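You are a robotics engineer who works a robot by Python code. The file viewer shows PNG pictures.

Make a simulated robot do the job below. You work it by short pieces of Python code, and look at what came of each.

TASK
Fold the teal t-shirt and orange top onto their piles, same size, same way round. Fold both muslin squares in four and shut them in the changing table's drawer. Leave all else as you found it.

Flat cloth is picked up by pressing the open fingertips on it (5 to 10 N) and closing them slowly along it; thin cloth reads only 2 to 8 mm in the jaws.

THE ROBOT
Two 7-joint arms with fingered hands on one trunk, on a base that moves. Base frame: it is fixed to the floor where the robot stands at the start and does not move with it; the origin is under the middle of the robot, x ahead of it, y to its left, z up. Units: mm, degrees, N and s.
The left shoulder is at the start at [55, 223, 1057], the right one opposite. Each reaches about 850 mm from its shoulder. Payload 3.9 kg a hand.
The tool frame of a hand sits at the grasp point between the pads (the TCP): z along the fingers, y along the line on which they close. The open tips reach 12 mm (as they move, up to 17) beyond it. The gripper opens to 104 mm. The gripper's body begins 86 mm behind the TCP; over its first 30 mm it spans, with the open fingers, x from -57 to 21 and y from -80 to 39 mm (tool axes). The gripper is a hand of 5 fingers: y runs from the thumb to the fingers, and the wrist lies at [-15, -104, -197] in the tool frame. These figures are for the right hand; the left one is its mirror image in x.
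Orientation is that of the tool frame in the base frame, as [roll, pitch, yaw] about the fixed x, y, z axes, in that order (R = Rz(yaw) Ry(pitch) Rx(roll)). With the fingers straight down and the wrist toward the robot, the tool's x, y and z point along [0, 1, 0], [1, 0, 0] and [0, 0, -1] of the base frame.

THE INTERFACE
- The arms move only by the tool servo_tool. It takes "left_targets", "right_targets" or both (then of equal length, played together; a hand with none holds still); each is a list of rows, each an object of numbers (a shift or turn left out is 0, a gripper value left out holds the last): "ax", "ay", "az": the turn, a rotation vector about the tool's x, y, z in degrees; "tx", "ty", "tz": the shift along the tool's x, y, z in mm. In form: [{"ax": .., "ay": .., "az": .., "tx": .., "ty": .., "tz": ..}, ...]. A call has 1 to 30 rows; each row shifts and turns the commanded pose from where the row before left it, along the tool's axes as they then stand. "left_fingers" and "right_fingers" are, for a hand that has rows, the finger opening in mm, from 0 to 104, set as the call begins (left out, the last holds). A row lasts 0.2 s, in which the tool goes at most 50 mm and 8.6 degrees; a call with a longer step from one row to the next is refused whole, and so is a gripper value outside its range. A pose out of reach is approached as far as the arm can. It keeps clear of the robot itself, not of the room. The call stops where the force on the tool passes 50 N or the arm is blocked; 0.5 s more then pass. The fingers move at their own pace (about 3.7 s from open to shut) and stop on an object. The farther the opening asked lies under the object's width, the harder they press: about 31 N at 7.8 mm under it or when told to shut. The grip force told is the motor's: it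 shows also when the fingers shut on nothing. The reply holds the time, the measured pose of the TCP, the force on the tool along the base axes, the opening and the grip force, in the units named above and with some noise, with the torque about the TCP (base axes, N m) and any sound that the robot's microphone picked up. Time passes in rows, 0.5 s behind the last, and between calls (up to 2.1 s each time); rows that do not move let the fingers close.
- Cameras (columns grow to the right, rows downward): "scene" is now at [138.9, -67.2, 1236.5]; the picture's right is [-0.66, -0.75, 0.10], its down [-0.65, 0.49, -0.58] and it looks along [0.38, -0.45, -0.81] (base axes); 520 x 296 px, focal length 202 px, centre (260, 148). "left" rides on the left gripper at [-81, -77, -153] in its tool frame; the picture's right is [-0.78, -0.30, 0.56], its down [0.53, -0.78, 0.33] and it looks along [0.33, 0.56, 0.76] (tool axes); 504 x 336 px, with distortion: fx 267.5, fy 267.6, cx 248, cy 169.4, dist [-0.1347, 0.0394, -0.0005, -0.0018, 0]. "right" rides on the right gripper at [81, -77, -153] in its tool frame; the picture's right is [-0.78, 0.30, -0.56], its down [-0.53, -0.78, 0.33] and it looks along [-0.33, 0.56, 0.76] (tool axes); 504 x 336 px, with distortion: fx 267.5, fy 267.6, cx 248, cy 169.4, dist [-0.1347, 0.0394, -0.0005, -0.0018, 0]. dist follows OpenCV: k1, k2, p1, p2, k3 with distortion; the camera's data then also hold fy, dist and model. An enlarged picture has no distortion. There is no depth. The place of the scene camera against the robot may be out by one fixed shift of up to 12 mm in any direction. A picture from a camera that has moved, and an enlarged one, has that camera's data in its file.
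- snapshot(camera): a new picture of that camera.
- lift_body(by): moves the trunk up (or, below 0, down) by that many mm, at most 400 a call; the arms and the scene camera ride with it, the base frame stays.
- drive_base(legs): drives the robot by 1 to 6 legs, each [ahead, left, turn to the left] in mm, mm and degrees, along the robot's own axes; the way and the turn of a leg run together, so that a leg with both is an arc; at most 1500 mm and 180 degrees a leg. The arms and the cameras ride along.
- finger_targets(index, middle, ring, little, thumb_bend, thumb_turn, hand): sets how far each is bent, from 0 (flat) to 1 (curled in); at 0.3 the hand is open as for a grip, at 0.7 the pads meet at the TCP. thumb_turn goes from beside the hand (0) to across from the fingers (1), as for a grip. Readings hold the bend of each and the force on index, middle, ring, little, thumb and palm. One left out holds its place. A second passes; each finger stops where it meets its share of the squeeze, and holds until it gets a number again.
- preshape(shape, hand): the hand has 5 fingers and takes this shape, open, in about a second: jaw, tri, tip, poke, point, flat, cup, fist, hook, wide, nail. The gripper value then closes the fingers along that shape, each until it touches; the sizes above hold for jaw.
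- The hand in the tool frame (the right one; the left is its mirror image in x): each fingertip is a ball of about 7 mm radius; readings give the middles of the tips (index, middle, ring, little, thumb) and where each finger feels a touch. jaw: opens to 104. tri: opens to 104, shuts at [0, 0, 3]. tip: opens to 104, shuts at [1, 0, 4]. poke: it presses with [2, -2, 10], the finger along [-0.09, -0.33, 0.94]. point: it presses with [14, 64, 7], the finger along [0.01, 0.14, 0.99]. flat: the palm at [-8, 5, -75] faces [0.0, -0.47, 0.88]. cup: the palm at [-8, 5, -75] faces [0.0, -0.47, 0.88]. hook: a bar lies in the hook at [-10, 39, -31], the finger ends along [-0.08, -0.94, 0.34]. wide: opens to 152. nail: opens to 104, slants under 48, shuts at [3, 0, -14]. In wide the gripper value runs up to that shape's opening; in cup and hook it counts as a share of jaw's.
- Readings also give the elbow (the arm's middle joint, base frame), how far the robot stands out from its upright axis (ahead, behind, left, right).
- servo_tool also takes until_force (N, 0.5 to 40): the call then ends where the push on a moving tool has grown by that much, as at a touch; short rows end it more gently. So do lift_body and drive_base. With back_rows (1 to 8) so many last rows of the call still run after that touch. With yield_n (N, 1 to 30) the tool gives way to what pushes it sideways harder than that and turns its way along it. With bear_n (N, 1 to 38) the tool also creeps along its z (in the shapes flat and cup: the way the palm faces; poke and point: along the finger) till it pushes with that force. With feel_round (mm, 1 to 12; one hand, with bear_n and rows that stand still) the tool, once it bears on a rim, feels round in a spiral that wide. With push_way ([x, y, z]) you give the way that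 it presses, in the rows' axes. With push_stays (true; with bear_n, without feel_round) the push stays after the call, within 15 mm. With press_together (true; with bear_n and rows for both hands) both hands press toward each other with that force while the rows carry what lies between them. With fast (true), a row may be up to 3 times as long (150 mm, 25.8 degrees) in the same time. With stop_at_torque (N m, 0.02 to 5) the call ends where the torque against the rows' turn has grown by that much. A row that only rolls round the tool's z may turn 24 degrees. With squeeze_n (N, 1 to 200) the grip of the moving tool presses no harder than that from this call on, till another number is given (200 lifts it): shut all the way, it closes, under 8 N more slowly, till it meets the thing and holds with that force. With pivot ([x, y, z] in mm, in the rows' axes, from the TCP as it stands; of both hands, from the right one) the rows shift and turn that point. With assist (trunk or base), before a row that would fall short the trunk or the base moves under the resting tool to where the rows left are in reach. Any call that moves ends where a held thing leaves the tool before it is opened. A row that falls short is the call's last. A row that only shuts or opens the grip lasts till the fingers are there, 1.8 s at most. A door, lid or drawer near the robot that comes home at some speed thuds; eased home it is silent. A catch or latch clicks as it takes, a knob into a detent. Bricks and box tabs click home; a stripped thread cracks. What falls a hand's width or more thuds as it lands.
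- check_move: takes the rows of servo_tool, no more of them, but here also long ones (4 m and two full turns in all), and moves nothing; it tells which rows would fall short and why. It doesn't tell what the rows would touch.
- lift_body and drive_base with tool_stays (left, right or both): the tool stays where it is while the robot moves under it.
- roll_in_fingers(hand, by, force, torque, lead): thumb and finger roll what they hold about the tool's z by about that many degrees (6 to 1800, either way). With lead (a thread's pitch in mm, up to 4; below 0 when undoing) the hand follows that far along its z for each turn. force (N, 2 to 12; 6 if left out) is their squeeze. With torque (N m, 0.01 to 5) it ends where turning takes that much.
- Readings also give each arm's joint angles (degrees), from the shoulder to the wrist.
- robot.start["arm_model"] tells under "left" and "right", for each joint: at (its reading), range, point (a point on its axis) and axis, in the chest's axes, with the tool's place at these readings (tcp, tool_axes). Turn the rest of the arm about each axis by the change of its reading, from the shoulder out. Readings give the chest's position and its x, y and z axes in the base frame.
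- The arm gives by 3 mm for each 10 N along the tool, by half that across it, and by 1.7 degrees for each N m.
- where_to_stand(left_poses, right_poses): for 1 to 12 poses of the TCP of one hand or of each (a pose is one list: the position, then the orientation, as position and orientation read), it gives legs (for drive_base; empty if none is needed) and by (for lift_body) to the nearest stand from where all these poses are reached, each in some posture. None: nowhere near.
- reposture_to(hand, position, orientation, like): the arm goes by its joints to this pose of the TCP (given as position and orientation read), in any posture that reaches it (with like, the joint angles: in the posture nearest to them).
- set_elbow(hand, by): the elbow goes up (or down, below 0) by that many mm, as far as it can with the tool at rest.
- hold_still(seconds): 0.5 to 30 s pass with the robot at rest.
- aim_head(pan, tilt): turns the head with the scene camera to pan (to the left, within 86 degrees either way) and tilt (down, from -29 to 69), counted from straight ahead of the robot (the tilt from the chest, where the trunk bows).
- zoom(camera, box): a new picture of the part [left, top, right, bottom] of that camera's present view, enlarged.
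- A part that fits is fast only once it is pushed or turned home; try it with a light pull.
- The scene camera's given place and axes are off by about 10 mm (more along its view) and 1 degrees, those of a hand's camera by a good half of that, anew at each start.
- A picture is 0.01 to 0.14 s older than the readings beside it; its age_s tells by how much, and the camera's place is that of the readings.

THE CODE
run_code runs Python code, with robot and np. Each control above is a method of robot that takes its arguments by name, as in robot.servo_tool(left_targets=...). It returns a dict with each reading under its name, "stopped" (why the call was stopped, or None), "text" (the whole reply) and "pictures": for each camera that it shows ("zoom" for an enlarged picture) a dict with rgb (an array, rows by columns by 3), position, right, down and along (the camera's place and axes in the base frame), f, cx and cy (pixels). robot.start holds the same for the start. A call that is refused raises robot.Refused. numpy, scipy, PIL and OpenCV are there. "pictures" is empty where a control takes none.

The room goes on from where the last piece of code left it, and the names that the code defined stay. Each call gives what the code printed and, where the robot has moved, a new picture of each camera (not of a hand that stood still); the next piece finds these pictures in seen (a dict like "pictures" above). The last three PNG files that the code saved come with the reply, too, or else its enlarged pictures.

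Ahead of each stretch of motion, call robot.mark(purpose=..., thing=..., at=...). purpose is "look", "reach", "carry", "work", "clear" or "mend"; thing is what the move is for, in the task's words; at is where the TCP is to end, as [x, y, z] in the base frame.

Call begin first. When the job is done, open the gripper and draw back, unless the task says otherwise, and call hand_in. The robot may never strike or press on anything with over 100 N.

Request:
begin()

```text
The code runs in /workdir/runs/start0.
time_s: 0.0
left_position: [499.0, -68.1, 918.2]
left_orientation: [-179.9, -0.1, 90.0]
left_ft_force: [0.0, 0.0, 0.0]
left_wrist_torque: [0.0, 0.0, 0.0]
left_opening: 103.7
left_grip_force: 0.1
left_shape: jaw
left_bend: [0.3, 0.3, 0.3, 0.3, 0.3, 0.97]
left_finger forces: [0.0, 0.0, 0.1, 0.0, 0.1, 0.0]
left_fingertips: [[-6.4, 58.4, 3.7], [10.8, 58.5, 4.0], [29.1, 60.2, -0.2], [42.9, 56.1, -19.3], [0.4, -59.1, 2.5]]
left_joint angles: [102.3, 8.0, -82.8, 99.1, 57.1, -96.5, 87.0]
left_elbow: [382.0, 249.0, 1078.0]
right_position: [318.3, -405.9, 886.6]
right_orientation: [-179.9, 0.0, 89.9]
right_ft_force: [0.0, 0.0, 0.0]
right_wrist_torque: [0.0, 0.0, 0.0]
right_opening: 103.7
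right_grip_force: 0.1
right_shape: jaw
right_bend: [0.3, 0.3, 0.3, 0.3, 0.3, 0.97]
right_finger forces: [0.1, 0.0, 0.1, 0.0, 0.0, 0.0]
right_fingertips: [[6.8, 58.4, 3.7], [-10.7, 58.3, 3.8], [-28.7, 59.1, 0.0], [-43.0, 57.0, -18.9], [-0.3, -58.7, 2.6]]
right_joint angles: [25.6, 141.5, -45.8, 140.2, 75.0, -9.3, 48.7]
right_elbow: [-1.0, -438.0, 1299.0]
trunk travel left (down, up): [-181.0, 211.0]
robot x, y, heading: [-2.1, -2.2, 0.0]
stands out: [580.0, 420.0, 300.0, 520.0]
chest position: [16.7, -2.0, 1062.9]
chest axes: [[0.9873, 0.0003, -0.1589], [0.0, 1.0, 0.0018], [0.1589, -0.0018, 0.9873]]
head pan, tilt: [-41.7, 47.3]
at 0 s; pictures: scene, right, left
```

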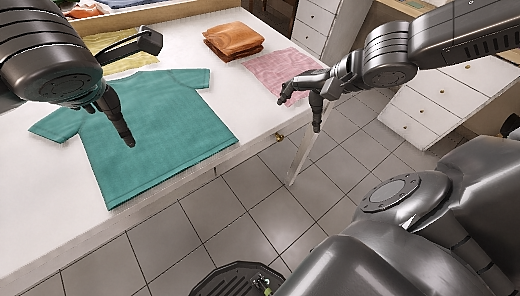

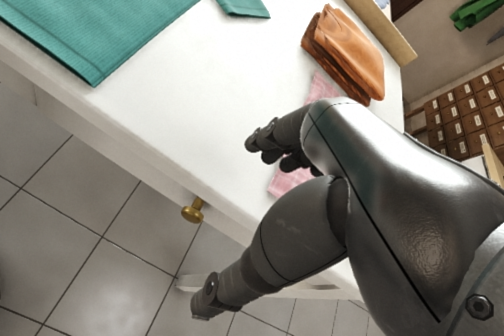

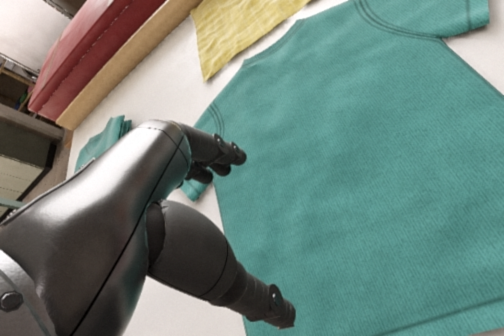

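```python
import numpy as np, cv2, json
from PIL import Image
print(robot.start.keys())
print(robot.start['text'] if 'text' in robot.start else '')
for k,v in robot.start['pictures'].items():
    print(k,{a:(b if a!='rgb' else b.shape) for a,b in v.items()})
print(robot.start['arm_model'])
def save(img,name,s=1):
    im=Image.fromarray(np.asarray(img).astype(np.uint8))
    if s!=1: im=im.resize((int(im.width*s),int(im.height*s)),Image.LANCZOS)
    im.save(name)
save(robot.start['pictures']['scene']['rgb'],'s0.png',3)
```

```text
dict_keys(['stopped', 'text', 'time_s', 'left_position', 'left_orientation', 'left_ft_force', 'left_wrist_torque', 'left_opening', 'left_grip_force', 'left_shape', 'left_bend', 'left_finger forces', 'left_fingertips', 'left_joint angles', 'left_elbow', 'right_position', 'right_orientation', 'right_ft_force', 'right_wrist_torque', 'right_opening', 'right_grip_force', 'right_shape', 'right_bend', 'right_finger forces', 'right_fingertips', 'right_joint angles', 'right_elbow', 'trunk travel left (down, up)', 'robot x, y, heading', 'stands out', 'chest position', 'chest axes', 'head pan, tilt', 'pictures', 'arm_model'])
time_s: 0.0
left_position: [499.0, -68.1, 918.2]
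left_orientation: [-179.9, -0.1, 90.0]
left_ft_force: [0.0, 0.0, 0.0]
left_wrist_torque: [0.0, 0.0, 0.0]
left_opening: 103.7
left_grip_force: 0.1
left_shape: jaw
left_bend: [0.3, 0.3, 0.3, 0.3, 0.3, 0.97]
left_finger forces: [0.0, 0.0, 0.1, 0.0, 0.1, 0.0]
left_fingertips: [[-6.4, 58.4, 3.7], [10.8, 58.5, 4.0], [29.1, 60.2, -0.2], [42.9, 56.1, -19.3], [0.4, -59.1, 2.5]]
left_joint angles: [102.3, 8.0, -82.8, 99.1, 57.1, -96.5, 87.0]
left_elbow: [382.0, 249.0, 1078.0]
right_position: [318.3, -405.9, 886.6]
right_orientation: [-179.9, 0.0, 89.9]
right_ft_force: [0.0, 0.0, 0.0]
right_wrist_torque: [0.0, 0.0, 0.0]
right_opening: 103.7
right_grip_force: 0.1
right_shape: jaw
right_bend: [0.3, 0.3, 0.3, 0.3, 0.3, 0.97]
right_finger forces: [0.1, 0.0, 0.1, 0.0, 0.0, 0.0]
right_fingertips: [[6.8, 58.4, 3.7], [-10.7, 58.3, 3.8], [-28.7, 59.1, 0.0], [-43.0, 57.0, -18.9], [-0.3, -58.7, 2.6]]
right_joint angles: [25.6, 141.5, -45.8, 140.2, 75.0, -9.3, 48.7]
right_elbow: [-1.0, -438.0, 1299.0]
trunk travel left (down, up): [-181.0, 211.0]
robot x, y, heading: [-2.1, -2.2, 0.0]
stands out: [580.0, 420.0, 300.0, 520.0]
chest position: [16.7, -2.0, 1062.9]
chest axes: [[0.9873, 0.0003, -0.1589], [0.0, 1.0, 0.0018], [0.1589, -0.0018, 0.9873]]
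head pan, tilt: [-41.7, 47.3]
scene {'position': array([ 138.9,  -67.2, 1236.5]), 'right': array([-0.6564, -0.7471,  0.1043]), 'down': array([-0.6498,  0.4899, -0.5812]), 'along': array([ 0.3831, -0.4493, -0.8071]), 'f': 201.8, 'cx': 260.0, 'cy': 148.0, 'age_s': 0.128, 'rgb': (296, 520, 3)}
right {'position': array([ 241.6, -324.5, 1038.9]), 'right': array([ 0.2957, -0.7762,  0.5568]), 'down': array([-0.7775, -0.5342, -0.3318]), 'along': array([ 0.5551, -0.3348, -0.7615]), 'f': 267.5, 'cx': 248.0, 'cy': 169.4, 'fy': 267.6, 'dist': array([-0.1347,  0.0394, -0.0005, -0.0018,  0.    ]), 'model': 'radial', 'age_s': 0.125, 'rgb': (336, 504, 3)}
left {'position': array([ 422.1, -149.3, 1070. ]), 'right': array([-0.2953, -0.7761, -0.5572]), 'down': array([-0.7775,  0.5341, -0.3319]), 'along': array([ 0.5552,  0.3353, -0.7612]), 'f': 267.5, 'cx': 248.0, 'cy': 169.4, 'fy': 267.6, 'dist': array([-0.1347,  0.0394, -0.0005, -0.0018,  0.    ]), 'model': 'radial', 'age_s': 0.104, 'rgb': (336, 504, 3)}
{'left': {'at': [102.33, 8.02, -82.83, 99.07, 57.15, -96.48, 87.01], 'range': [[-66.0, 170.0], [-23.0, 147.0], [-147.0, 147.0], [2.0, 144.0], [-164.0, 164.0], [-115.0, 115.0], [-172.0, 172.0]], 'point': [[39.1, 155.5, 0.2], [39.1, 225.0, 0.1], [134.1, 238.7, 20.9], [358.1, 251.1, 72.6], [373.1, 154.8, 88.7], [363.8, -49.2, 113.0], [403.4, -49.3, 74.9]], 'axis': [[-0.0003, -1.0, 0.0018], [-0.2144, 0.0018, 0.9768], [-0.9672, -0.1397, -0.212], [0.2297, -0.1255, -0.9651], [0.0456, 0.992, -0.1181], [-0.6921, -0.0539, -0.7198], [-0.7209, 0.0019, 0.693]], 'slides': [False, False, False, False, False, False, False], 'tcp': [498.2, -64.7, -65.1], 'tool_axes': [[0.0002, 1.0, -0.0026], [0.9873, 0.0002, 0.1586], [0.1586, -0.0026, -0.9873]]}, 'right': {'at': [25.57, 141.51, -45.82, 140.24, 74.96, -9.34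, 48.75], 'range': [[-66.0, 170.0], [-23.0, 147.0], [-147.0, 147.0], [2.0, 144.0], [-164.0, 164.0], [-115.0, 115.0], [-172.0, 172.0]], 'point': [[39.0, -151.6, 0.8], [38.9, -221.1, 0.9], [5.7, -282.1, 70.4], [-55.5, -435.8, 230.5], [28.8, -440.9, 179.2], [190.3, -416.7, 54.3], [229.9, -416.9, 16.2]], 'axis': [[-0.0003, -1.0, 0.0018], [-0.9017, -0.0005, -0.4323], [-0.3386, -0.621, 0.707], [0.4593, 0.5466, 0.7001], [0.7855, 0.118, -0.6075], [0.5197, -0.6588, 0.544], [0.7206, -0.0042, -0.6934]], 'slides': [False, False, False, False, False, False, False], 'tcp': [324.7, -402.6, -124.0], 'tool_axes': [[0.0025, 1.0, -0.0034], [0.9874, -0.0019, 0.1582], [0.1582, -0.0038, -0.9874]]}}
at 0 s; pictures: s0.png
```

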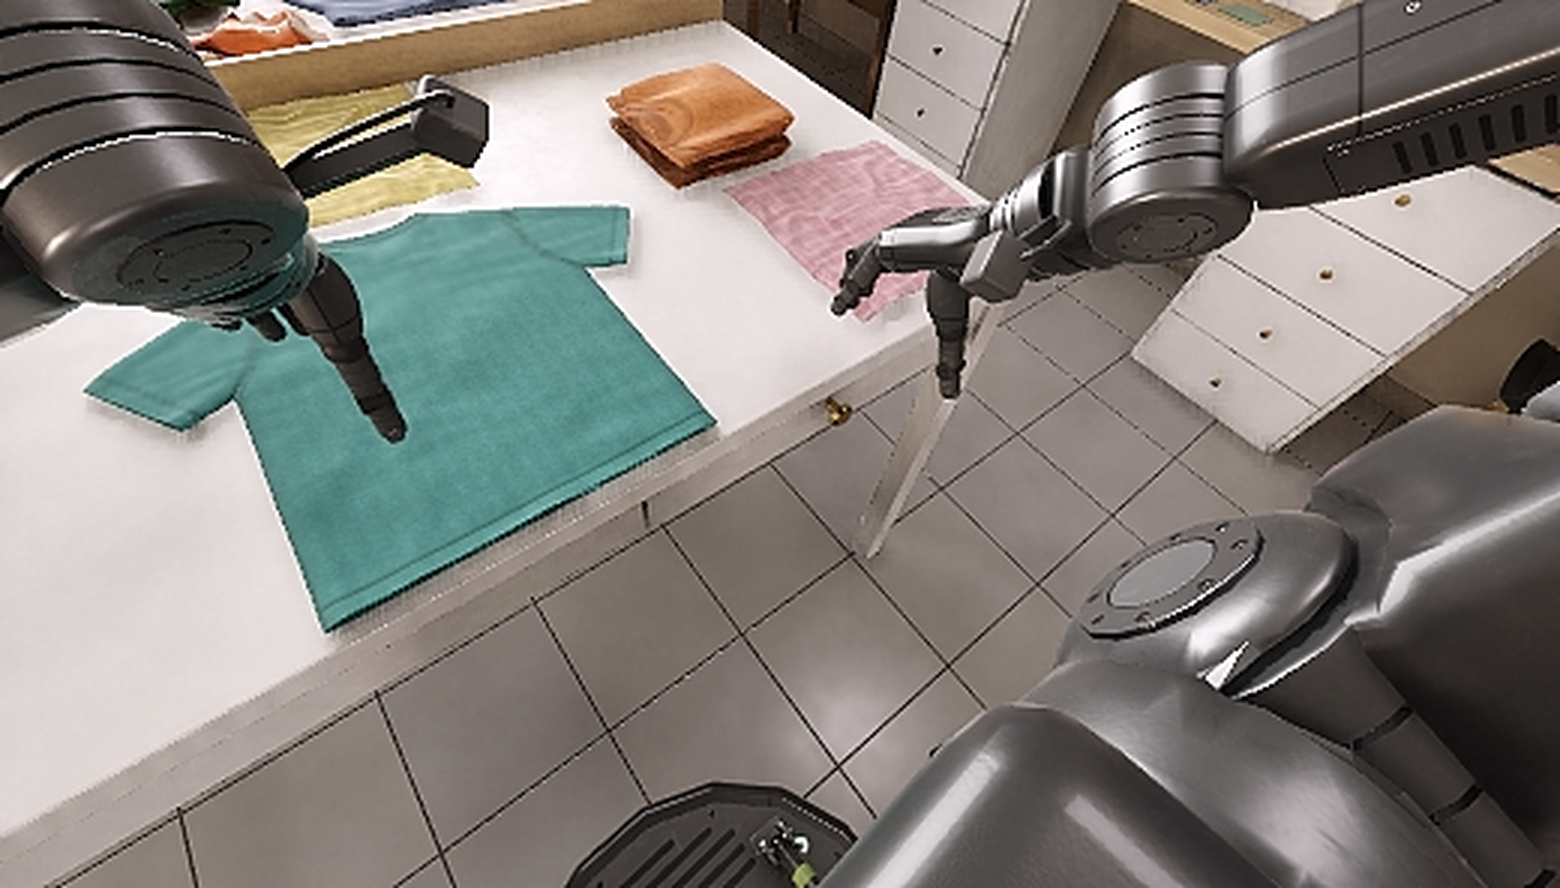

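```python
P={}
P['s0']=robot.start['pictures']['scene']; P['r0']=robot.start['pictures']['right']; P['l0']=robot.start['pictures']['left']
robot.mark(purpose="look",thing="table with clothes",at=[499,-68,918])
r=robot.aim_head(pan=0,tilt=35); print(r['text']); P['s1']=r['pictures']['scene']
save(P['s1']['rgb'],'s1.png',3)
r=robot.aim_head(pan=42,tilt=38); P['s2']=r['pictures']['scene']
save(P['s2']['rgb'],'s2.png',3)
for k in ['s1','s2']: print({a:b for a,b in P[k].items() if a!='rgb'})
```

```text
time_s: 1.5
left_position: [499.1, -68.4, 918.1]
left_orientation: [-179.9, -0.1, 90.0]
left_ft_force: [0.0, 0.1, 0.3]
left_wrist_torque: [0.0, 0.03, 0.0]
left_opening: 103.7
left_grip_force: 0.1
left_shape: jaw
left_bend: [0.3, 0.3, 0.3, 0.3, 0.3, 0.97]
left_finger forces: [0.1, 0.1, 0.1, 0.0, 0.0, 0.0]
left_fingertips: [[-6.4, 58.4, 3.7], [10.8, 58.5, 4.0], [29.1, 60.2, -0.2], [42.9, 56.1, -19.3], [0.4, -59.1, 2.5]]
left_joint angles: [102.3, 7.9, -82.8, 98.9, 57.2, -96.5, 87.0]
left_elbow: [382.0, 249.0, 1078.0]
right_position: [318.3, -406.3, 886.4]
right_orientation: [-179.9, 0.0, 89.9]
right_ft_force: [-0.1, 0.0, 0.2]
right_wrist_torque: [0.01, 0.0, 0.0]
right_opening: 103.7
right_grip_force: 0.0
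right_shape: jaw
right_bend: [0.3, 0.3, 0.3, 0.3, 0.3, 0.97]
right_finger forces: [0.0, 0.1, 0.1, 0.1, 0.1, 0.0]
right_fingertips: [[6.8, 58.4, 3.7], [-10.7, 58.3, 3.8], [-28.7, 59.1, 0.0], [-43.0, 57.0, -18.9], [-0.3, -58.7, 2.6]]
right_joint angles: [25.3, 141.7, -45.9, 140.1, 75.2, -9.0, 48.5]
right_elbow: [-0.0, -437.0, 1299.0]
trunk travel left (down, up): [-181.0, 211.0]
robot x, y, heading: [-2.1, -2.2, 0.0]
stands out: [580.0, 420.0, 300.0, 520.0]
chest position: [16.7, -1.9, 1062.9]
chest axes: [[0.9873, 0.0003, -0.1589], [0.0, 1.0, 0.0018], [0.1589, -0.0018, 0.9873]]
head pan, tilt: [0.0, 34.9]
Traceback (most recent call last):
  File "code2", line 5, in <module>
    r=robot.aim_head(pan=0,tilt=35); print(r['text']); P['s1']=r['pictures']['scene']
                                                               ~~~~~~~~~~~~~^^^^^^^^^
KeyError: 'scene'
at 1 s; pictures: scene
```

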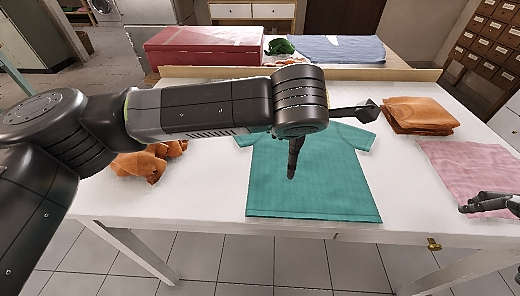

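```python
def snap(c='scene'):
    r=robot.snapshot(camera=c); return r['pictures'][c]
def zoom(box,c='scene'):
    r=robot.zoom(camera=c,box=box); return r['pictures']['zoom']
P['s1']=snap(); save(P['s1']['rgb'],'s1.png',3)
r=robot.aim_head(pan=30,tilt=38); P['s2']=snap()
save(P['s2']['rgb'],'s2.png',3)
for k in ['s1','s2']: print({a:b for a,b in P[k].items() if a!='rgb'})
```

```text
{'position': array([ 179.3,   -2.2, 1253. ]), 'right': array([ 1.0e-04, -1.0e+00, -1.8e-03]), 'down': array([-0.6956,  0.0013, -0.7185]), 'along': array([ 0.7185,  0.0013, -0.6955]), 'f': 201.8, 'cx': 260.0, 'cy': 148.0, 'age_s': 0.115}
{'position': array([ 161.6,   51.5, 1250. ]), 'right': array([ 0.4923, -0.8667, -0.0808]), 'down': array([-0.6521, -0.3057, -0.6937]), 'along': array([ 0.5766,  0.3942, -0.7157]), 'f': 201.8, 'cx': 260.0, 'cy': 148.0, 'age_s': 0.105}
at 3 s; pictures: scene, s1.png, s2.png
```

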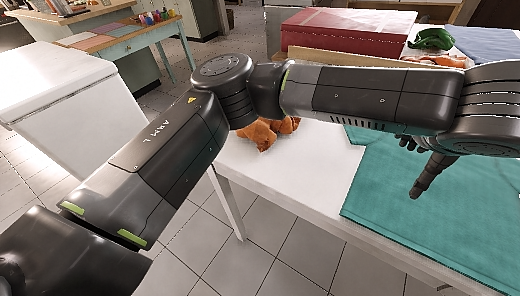

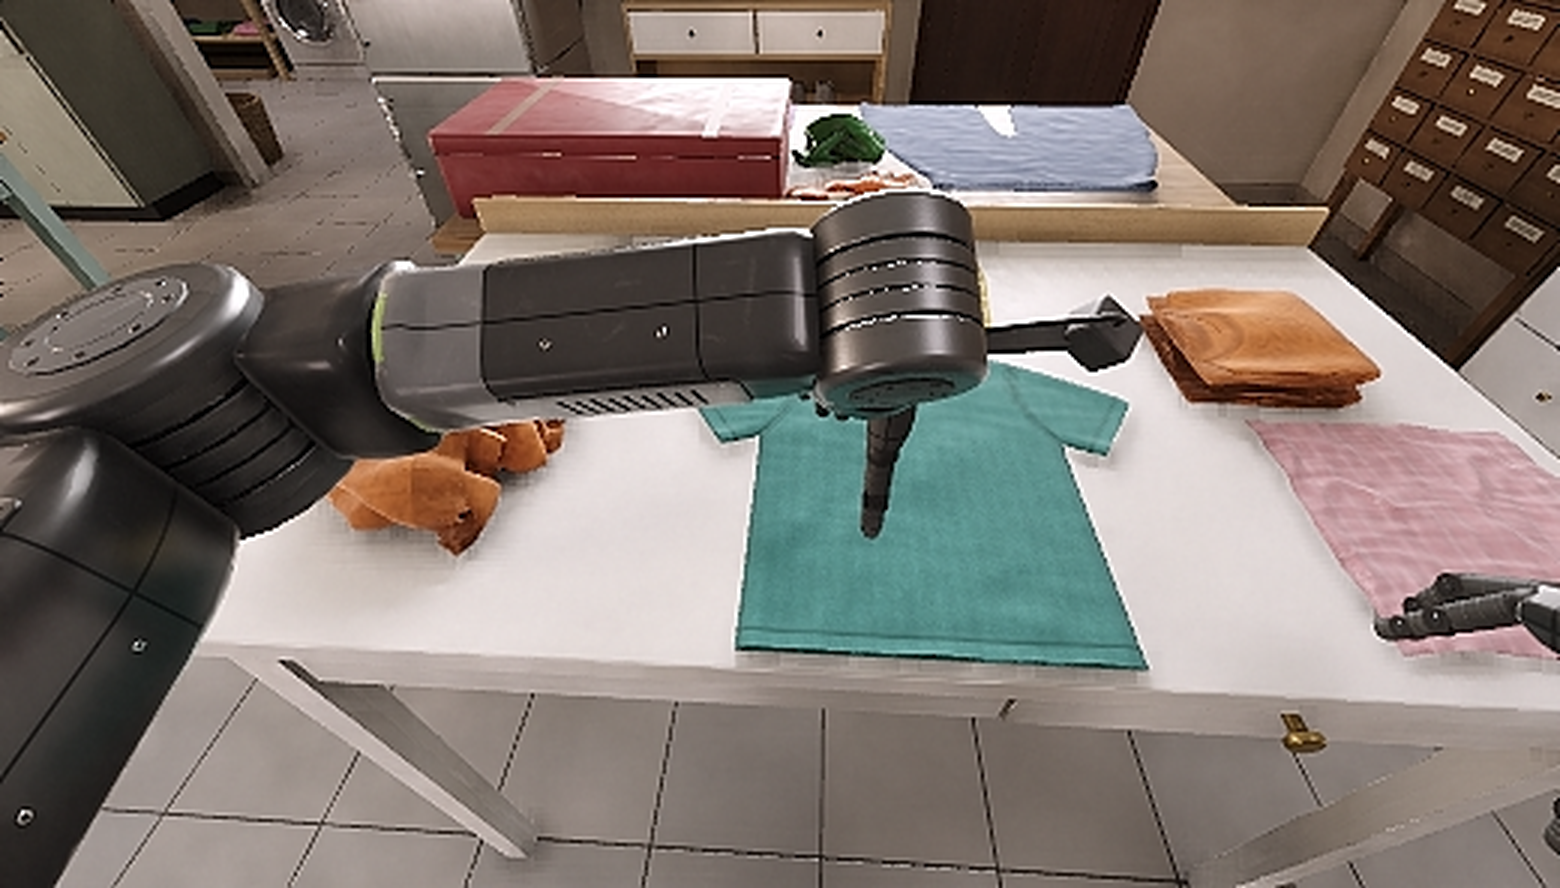

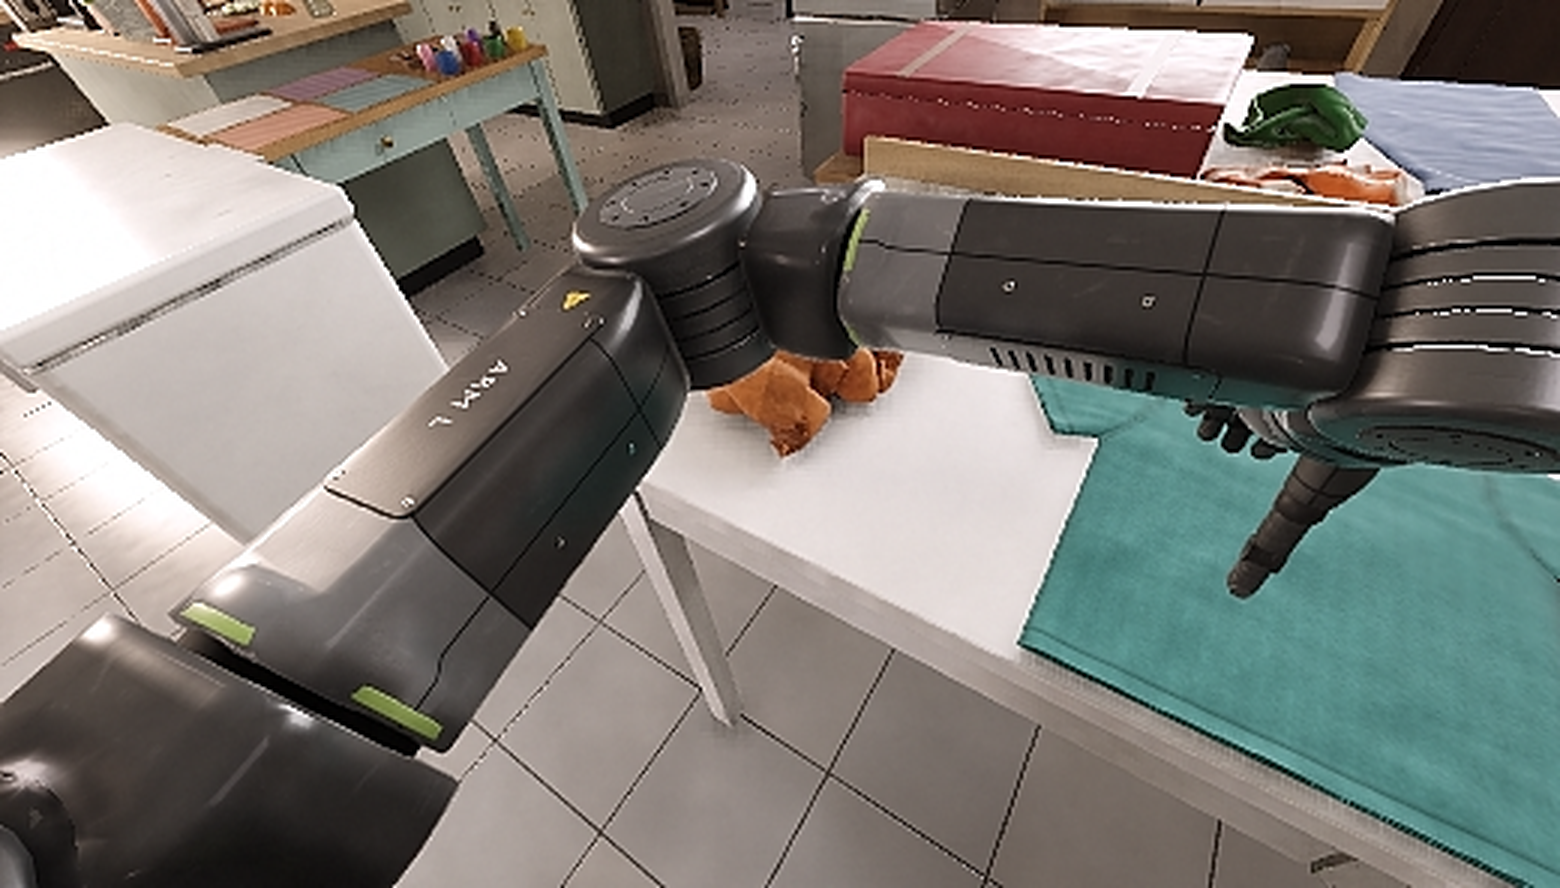

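```python
def ray(p,u,v):
    if 'dist' in p and p.get('dist') is not None:
        K=np.array([[p['f'],0,p['cx']],[0,p.get('fy',p['f']),p['cy']],[0,0,1]])
        xy=cv2.undistortPointsIter(np.array([[[u,v]]],float),K,np.array(p['dist']),None,None,(3,50,1e-9))[0,0] if hasattr(cv2,'undistortPointsIter') else cv2.undistortPoints(np.array([[[u,v]]],float),K,np.array(p['dist']))[0,0]
    else: xy=((u-p['cx'])/p['f'],(v-p['cy'])/p['f'])
    d=np.array(p['along'])+xy[0]*np.array(p['right'])+xy[1]*np.array(p['down'])
    return np.array(p['position'],float),d/np.linalg.norm(d)
def onz(p,u,v,z):
    o,d=ray(p,u,v); return o+d*(z-o[2])/d[2]
def tri(obs):
    A=np.zeros((3,3));b=np.zeros(3);R=[]
    for p,u,v in obs:
        o,d=ray(p,u,v);M=np.eye(3)-np.outer(d,d);A+=M;b+=M@o;R.append((o,M))
    x=np.linalg.solve(A,b); return x.round(1),[round(float(np.linalg.norm(M@(x-o))),1) for o,M in R]
def proj(p,X):
    X=np.asarray(X,float)-np.array(p['position'])
    z=X@np.array(p['along']);x=X@np.array(p['right'])/z;y=X@np.array(p['down'])/z
    if p.get('dist') is not None:
        k1,k2,p1,p2,k3=p['dist'];r2=x*x+y*y;c=1+k1*r2+k2*r2**2+k3*r2**3
        x,y=x*c+2*p1*x*y+p2*(r2+2*x*x),y*c+p1*(r2+2*y*y)+2*p2*x*y
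    u=p['f']*x+p['cx'];v=p.get('fy',p['f'])*y+p['cy']
    return np.where(z>1,u,-1e4),np.where(z>1,v,-1e4)
print(tri([(P['s0'],239,141.3),(P['s1'],382.3,223),(P['r0'],94,87)]))
print(tri([(P['s0'],109.3,210.7),(P['s1'],245.3,216),(P['s2'],339.6,215)]))
print(tri([(P['s0'],209.3,88.3),(P['s1'],369.3,151.6),(P['r0'],270,17),(P['l0'],489,28)]))
print('knob',tri([(P['s0'],279,137),(P['s1'],434.6,247),(P['r0'],192,215)]))
```

```text
(array([ 374.4, -261.3,  837. ]), [1.0, 3.3, 4.2])
(array([395.2,  31.1, 834. ]), [2.3, 0.4, 2.0])
(array([ 590.1, -326.1,  839.3]), [12.6, 8.1, 36.7, 21.2])
knob (array([ 351.7, -400.1,  769. ]), [4.6, 1.6, 6.2])
at 3 s; pictures: none, as the robot has not moved
```

```python
from PIL import ImageDraw
ZT=835.
def ortho(p,xr=(300,1100),yr=(-800,700),z=None,s=1.0,grid=100,marks=()):
    z=ZT if z is None else z
    xs=np.arange(xr[1],xr[0],-1/s); ys=np.arange(yr[1],yr[0],-1/s)
    X,Y=np.meshgrid(xs,ys,indexing='ij')
    u,v=proj(p,np.stack([X,Y,np.full_like(X,z)],-1))
    if p.get('dist') is not None:
        Q=np.stack([X,Y,np.full_like(X,z)],-1)-np.array(p['position']);zz=Q@np.array(p['along'])
        bad=np.hypot(Q@np.array(p['right']),Q@np.array(p['down']))>1.45*zz;u=np.where(bad,-1e4,u)
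    img=cv2.remap(np.ascontiguousarray(p['rgb']),(u-0.5).astype(np.float32),(v-0.5).astype(np.float32),cv2.INTER_CUBIC)
    im=Image.fromarray(img);d=ImageDraw.Draw(im,'RGBA')
    if grid:
        for x in range(int(np.ceil(xr[0]/grid)*grid),xr[1]+1,grid):
            r=(xr[1]-x)*s;d.line([(0,r),(im.width,r)],fill=(0,0,255,70));d.text((2,r+1),str(x),fill=(255,0,0,255))
        for y in range(int(np.ceil(yr[0]/grid)*grid),yr[1]+1,grid):
            c=(yr[1]-y)*s;d.line([(c,0),(c,im.height)],fill=(0,0,255,70));d.text((c+2,2),str(y),fill=(255,0,0,255))
    for m in marks:
        r=(xr[1]-m[0])*s;c=(yr[1]-m[1])*s;d.ellipse([c-3,r-3,c+3,r+3],outline=(255,0,255,255))
    return np.array(im)
save(ortho(P['s0']),'o0.png');save(ortho(P['s1']),'o1.png');save(ortho(P['l0']),'o2.png')
```

```text
at 3 s; pictures: o0.png, o1.png, o2.png
```

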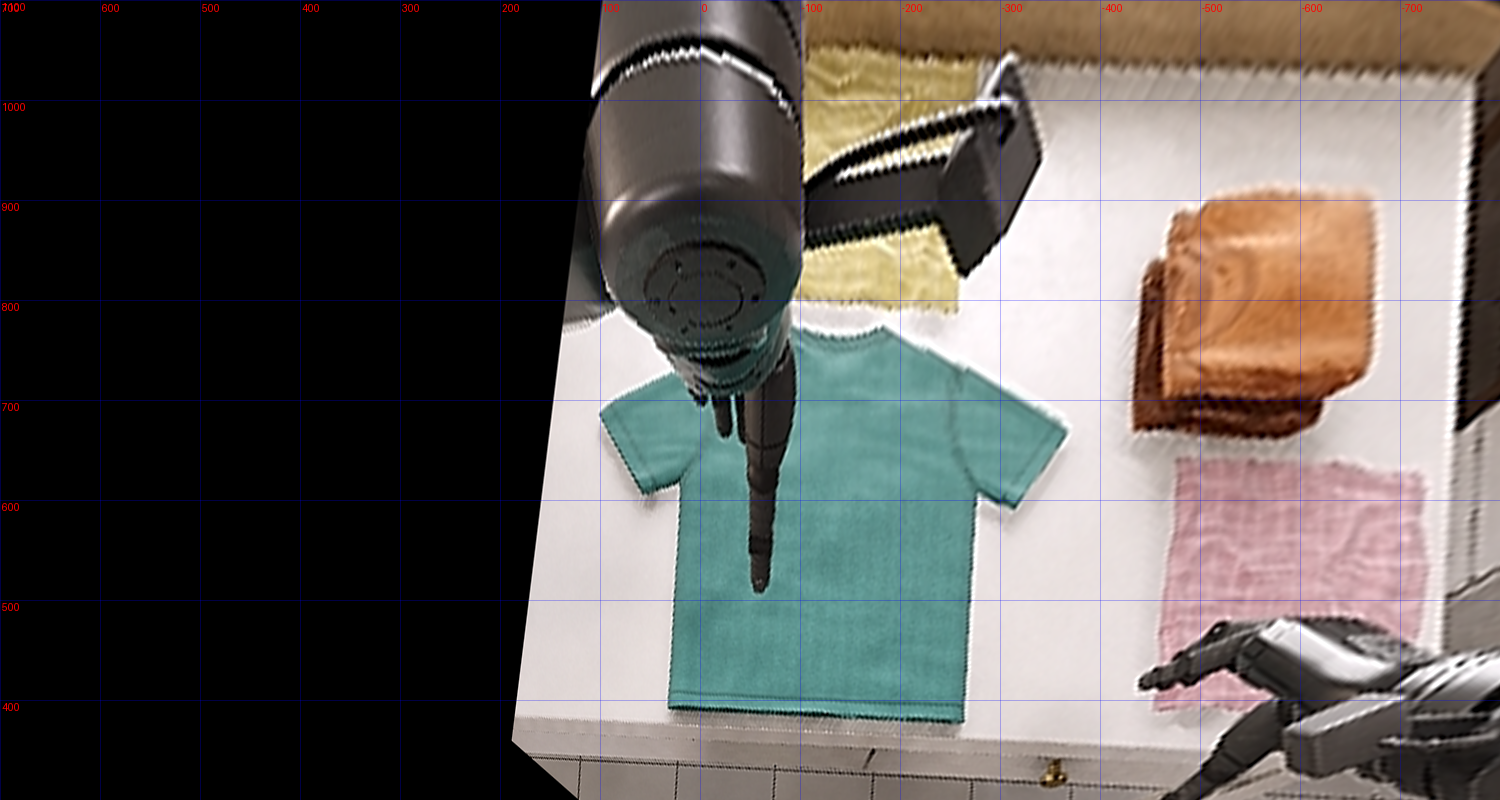

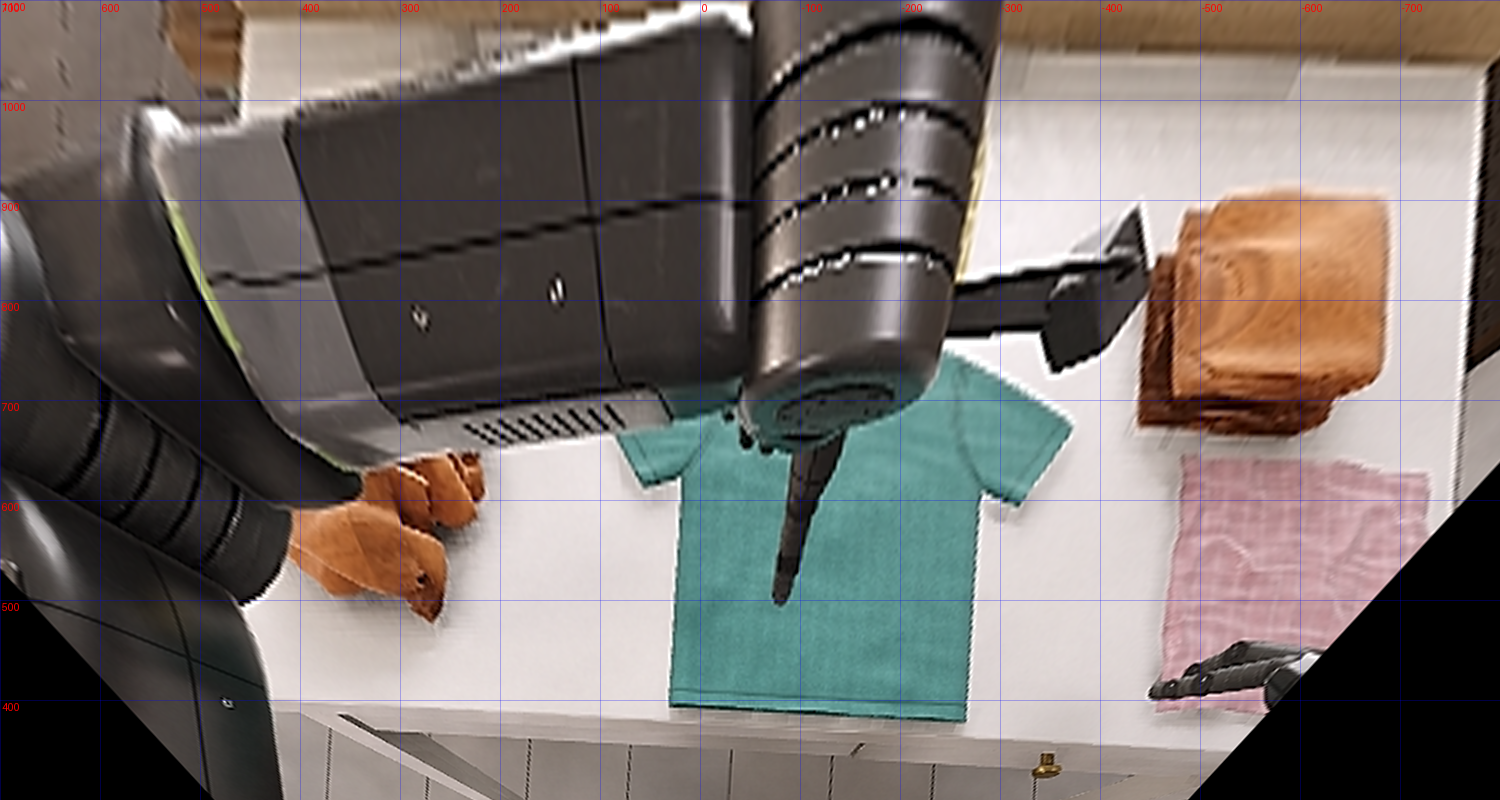

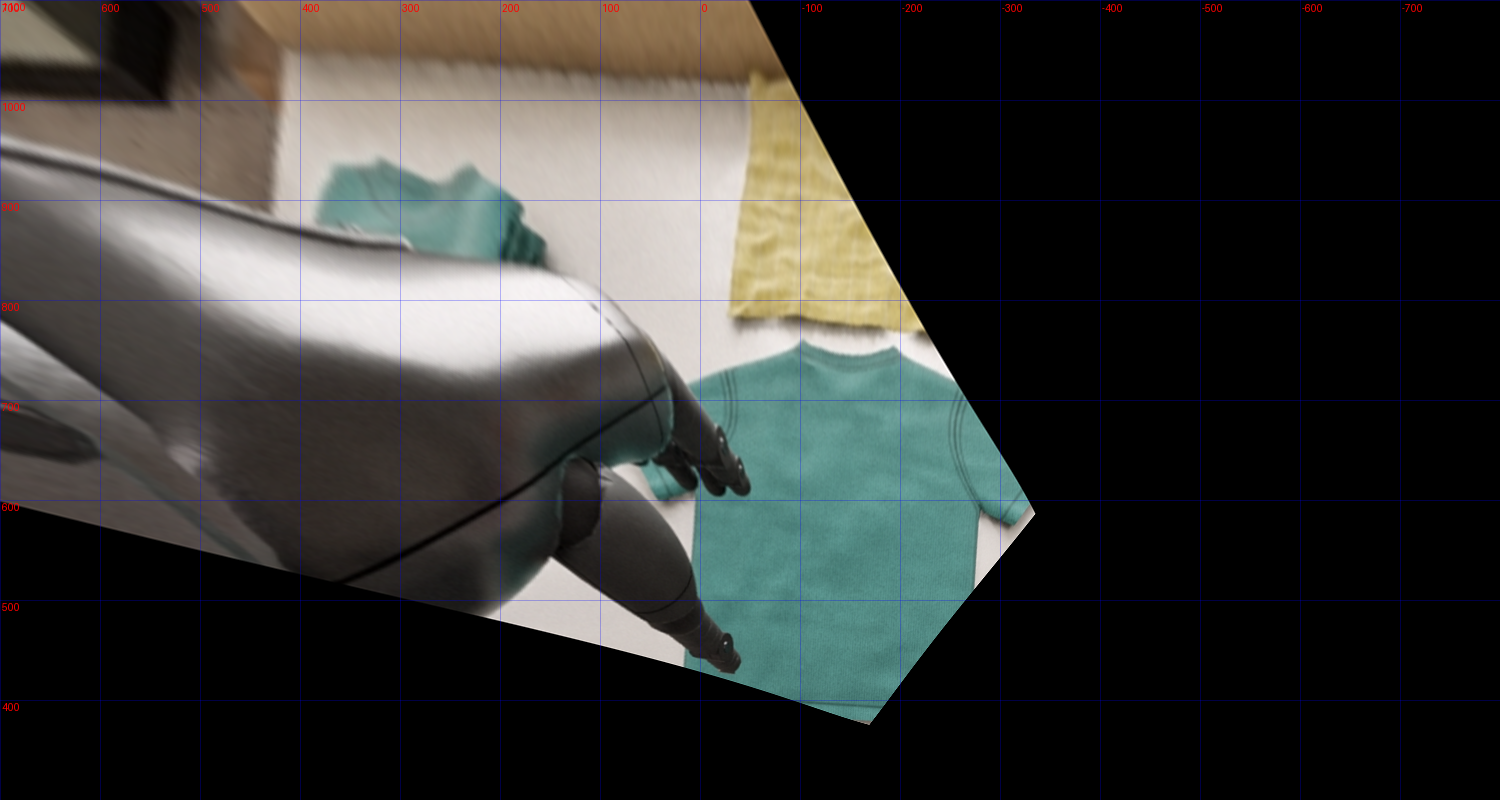

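```python
z=zoom([215,95,325,165]); print({a:(b if a!='rgb' else b.shape) for a,b in z.items()}); save(z['rgb'],'z1.png',2)
z=zoom([50,90,170,190],'left'); save(z['rgb'],'z2.png',2)
z=zoom([270,0,420,120],'right'); P['rz0']=z; save(z['rgb'],'z3.png',2)
```

```text
{'position': array([ 161.6,   51.5, 1250. ]), 'right': array([ 0.4923, -0.8667, -0.0808]), 'down': array([-0.6521, -0.3057, -0.6937]), 'along': array([ 0.5766,  0.3942, -0.7157]), 'f': 853.1, 'cx': 217.7, 'cy': 224.1, 'age_s': 0.105, 'rgb': (296, 520, 3)}
at 3 s; pictures: z1.png, z2.png, z3.png
```

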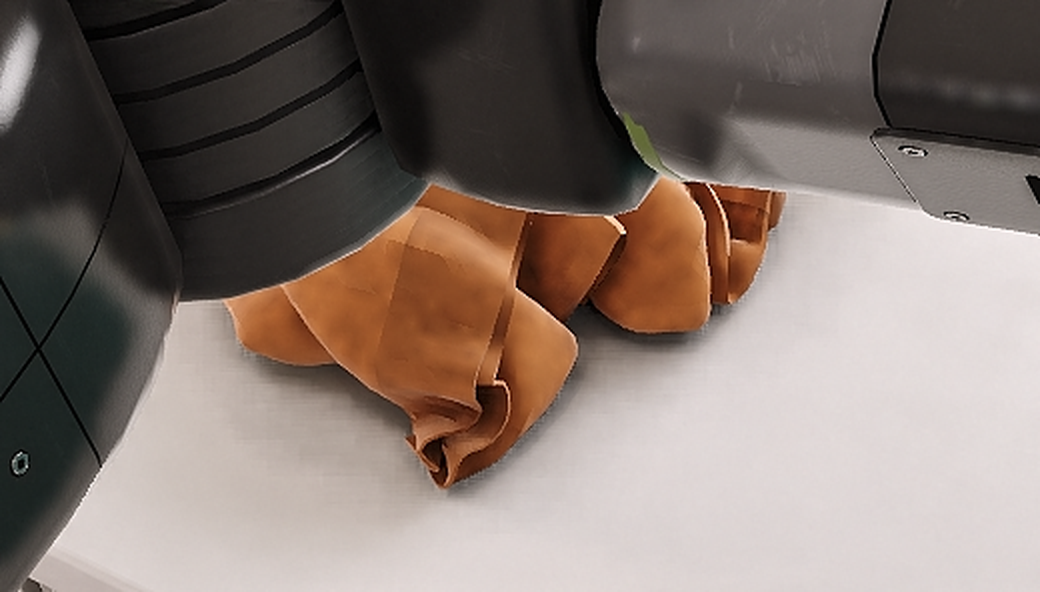

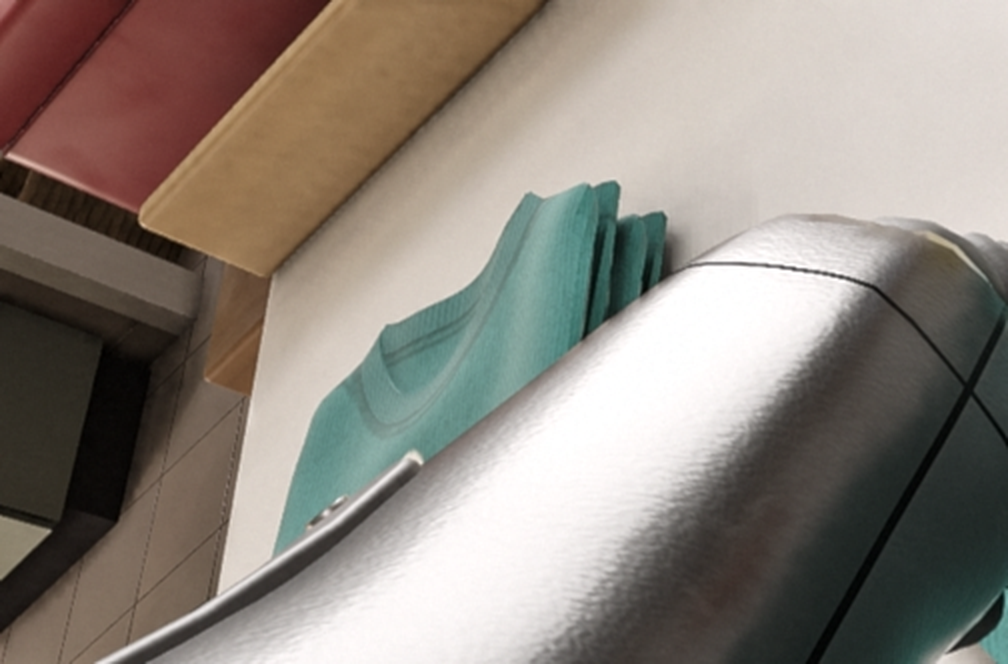

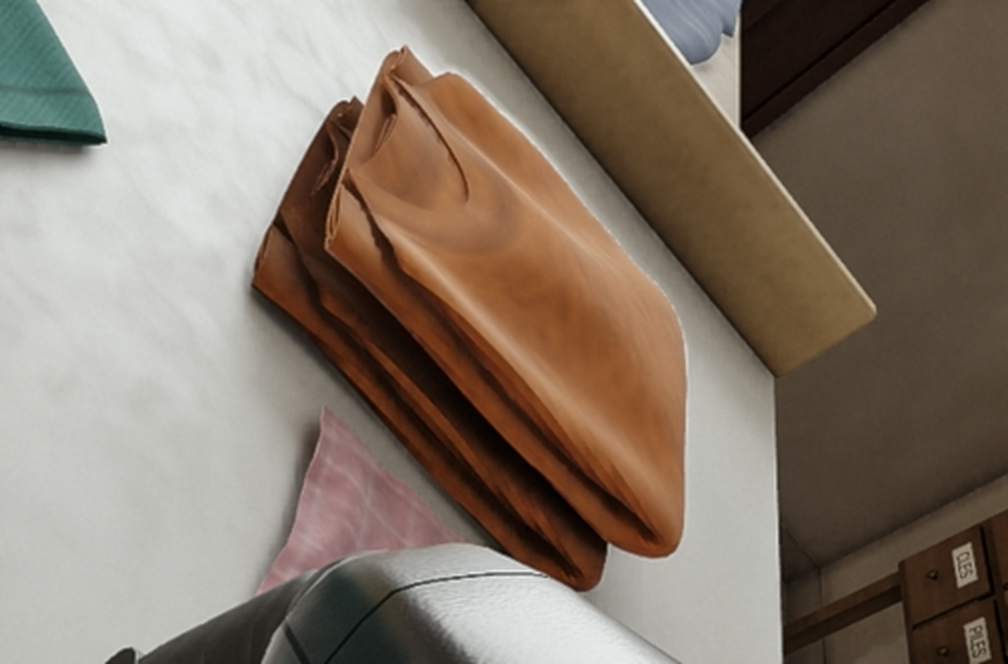

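```python
from scipy.spatial.transform import Rotation as Ro, Slerp
from scipy.optimize import least_squares
AM=robot.start['arm_model']
def fk(h,q):
    m=AM[h];R=np.eye(3);t=np.zeros(3);pts=[]
    for i in range(7):
        a=np.array(m['axis'][i]);p=np.array(m['point'][i]);pts.append(R@p+t)
        Ri=Ro.from_rotvec(a/np.linalg.norm(a)*np.radians(q[i]-m['at'][i])).as_matrix()
        t=R@(p-Ri@p)+t;R=R@Ri
    return R@np.array(m['tcp'])+t,R@np.array(m['tool_axes']).T,pts
def Rd(psi,pitch=0,roll=0):
    # fingers down, tool y along heading psi; pitch>0: fingers tilt toward +tool y; roll about tool y
    c,s=np.cos(np.radians(psi)),np.sin(np.radians(psi))
    R=np.array([[-s,c,0],[c,s,0],[0,0,-1]]).T
    return R@Ro.from_euler('x',-pitch,degrees=True).as_matrix()@Ro.from_euler('y',roll,degrees=True).as_matrix()
def rpy(R): return Ro.from_matrix(R).as_euler('xyz',degrees=True).round(2).tolist()
def pose(p,R): return list(map(float,p))+rpy(R)
S=robot.hold_still(seconds=0.5) if False else robot.snapshot(camera='scene')
print([k for k in S.keys()])
print(rpy(Rd(0)),rpy(Rd(90)))
for h in ['left','right']:
    p,R,pts=fk(h,robot.start[h+'_joint angles']); print(h,np.linalg.norm(pts[3]-pts[1]),np.linalg.norm(pts[5]-pts[3]),R.T@(pts[5]-p))
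L=[pose([410,-255,847],Rd(-90)),pose([410,-150,870],Rd(-90)),pose([680,80,847],Rd(-90)),pose([680,-140,870],Rd(-90))]
Rr=[pose([670,-330,847],Rd(90)),pose([680,-120,870],Rd(90)),pose([420,20,847],Rd(90)),pose([420,-90,870],Rd(90))]
print(robot.where_to_stand(left_poses=L,right_poses=Rr))
```

```text
['stopped', 'text', 'taken', 'pictures']
[180.0, 0.0, 90.0] [180.0, 0.0, 180.0]
left 328.17443452885567 303.0589714437713 [  15.0100641  -104.44335938 -197.19427047]
right 328.21275249657134 303.0328185644171 [ -15.04221667 -104.47273146 -197.26190383]
{'stopped': None, 'text': 'legs: [[150.0, -75.0, 0.0]]\nby: -100.0', 'legs': [[150.0, -75.0, 0.0]], 'by': -100.0, 'pictures': {}}
at 3 s; pictures: scene
```

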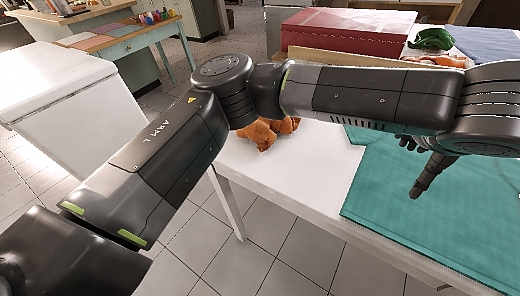

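```python
ST=dict(robot.start)
def upd(r):
    global ST
    for k,v in r.items():
        if k not in('pictures','text'): ST[k]=v
    return r
def brief(r,hs=('left','right')):
    s='t=%s stop=%s'%(r.get('time_s'),r.get('stopped'))
    for h in hs:
        s+='\n %s p=%s o=%s F=%s open=%s gf=%s q=%s el=%s'%(h[0],r[h+'_position'],r[h+'_orientation'],r[h+'_ft_force'],r[h+'_opening'],r[h+'_grip_force'],np.round(r[h+'_joint angles']).astype(int).tolist(),r[h+'_elbow'])
    known=set(robot.start.keys())
    for k in r:
        if k not in known: s+='\n %s: %s'%(k,r[k])
    print(s)
def body(r=None):
    r=r or ST
    print({k:r[k] for k in ['trunk travel left (down, up)','robot x, y, heading','stands out','chest position','chest axes','head pan, tilt']})
robot.mark(purpose="reach",thing="teal t-shirt",at=[620,-170,1060])
r=upd(robot.lift_body(by=150)); brief(r); body()
r=upd(robot.drive_base(legs=[[115,-110,0]])); brief(r); body()
r=upd(robot.aim_head(pan=5,tilt=50))
P['s3']=snap(); save(P['s3']['rgb'],'s.png',3)
```

```text
t=5.3 stop=None
 l p=[498.9, -68.5, 1067.5] o=[180.0, 0.1, 90.0] F=[-0.3, -0.1, 0.2] open=103.7 gf=0.1 q=[75, 2, -62, 91, 35, -106, 67] el=[332.0, 217.0, 1136.0]
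 r p=[318.3, -406.1, 1036.1] o=[180.0, 0.2, 89.9] F=[0.5, -0.1, 0.0] open=103.7 gf=0.1 q=[22, 125, -39, 135, 75, -27, 46] el=[-36.0, -499.0, 1387.0]
{'trunk travel left (down, up)': [-331.0, 61.0], 'robot x, y, heading': [-2.1, -2.2, 0.0], 'stands out': [580.0, 350.0, 290.0, 580.0], 'chest position': [-25.1, -2.7, 1216.3], 'chest axes': [[0.9999, 0.0001, -0.0153], [0.0, 1.0, 0.0023], [0.0153, -0.0022, 0.9999]], 'head pan, tilt': [29.9, 38.0]}
t=7.4 stop=None
 l p=[613.9, -178.9, 1068.3] o=[-179.9, 0.0, 90.0] F=[-0.4, -0.1, 0.1] open=103.7 gf=0.1 q=[75, 2, -62, 91, 35, -106, 67] el=[448.0, 105.0, 1136.0]
 r p=[432.7, -517.3, 1036.7] o=[-179.9, 0.0, 89.8] F=[0.2, 0.0, 0.2] open=103.7 gf=0.1 q=[22, 125, -39, 135, 76, -27, 45] el=[79.0, -610.0, 1388.0]
{'trunk travel left (down, up)': [-331.0, 61.0], 'robot x, y, heading': [116.4, -110.3, -0.1], 'stands out': [580.0, 350.0, 290.0, 580.0], 'chest position': [89.8, -114.0, 1216.3], 'chest axes': [[0.9999, 0.0, -0.0151], [0.0, 1.0, 0.002], [0.0151, -0.002, 0.9999]], 'head pan, tilt': [29.9, 38.0]}
at 9 s; pictures: scene, right, left, s.png
```

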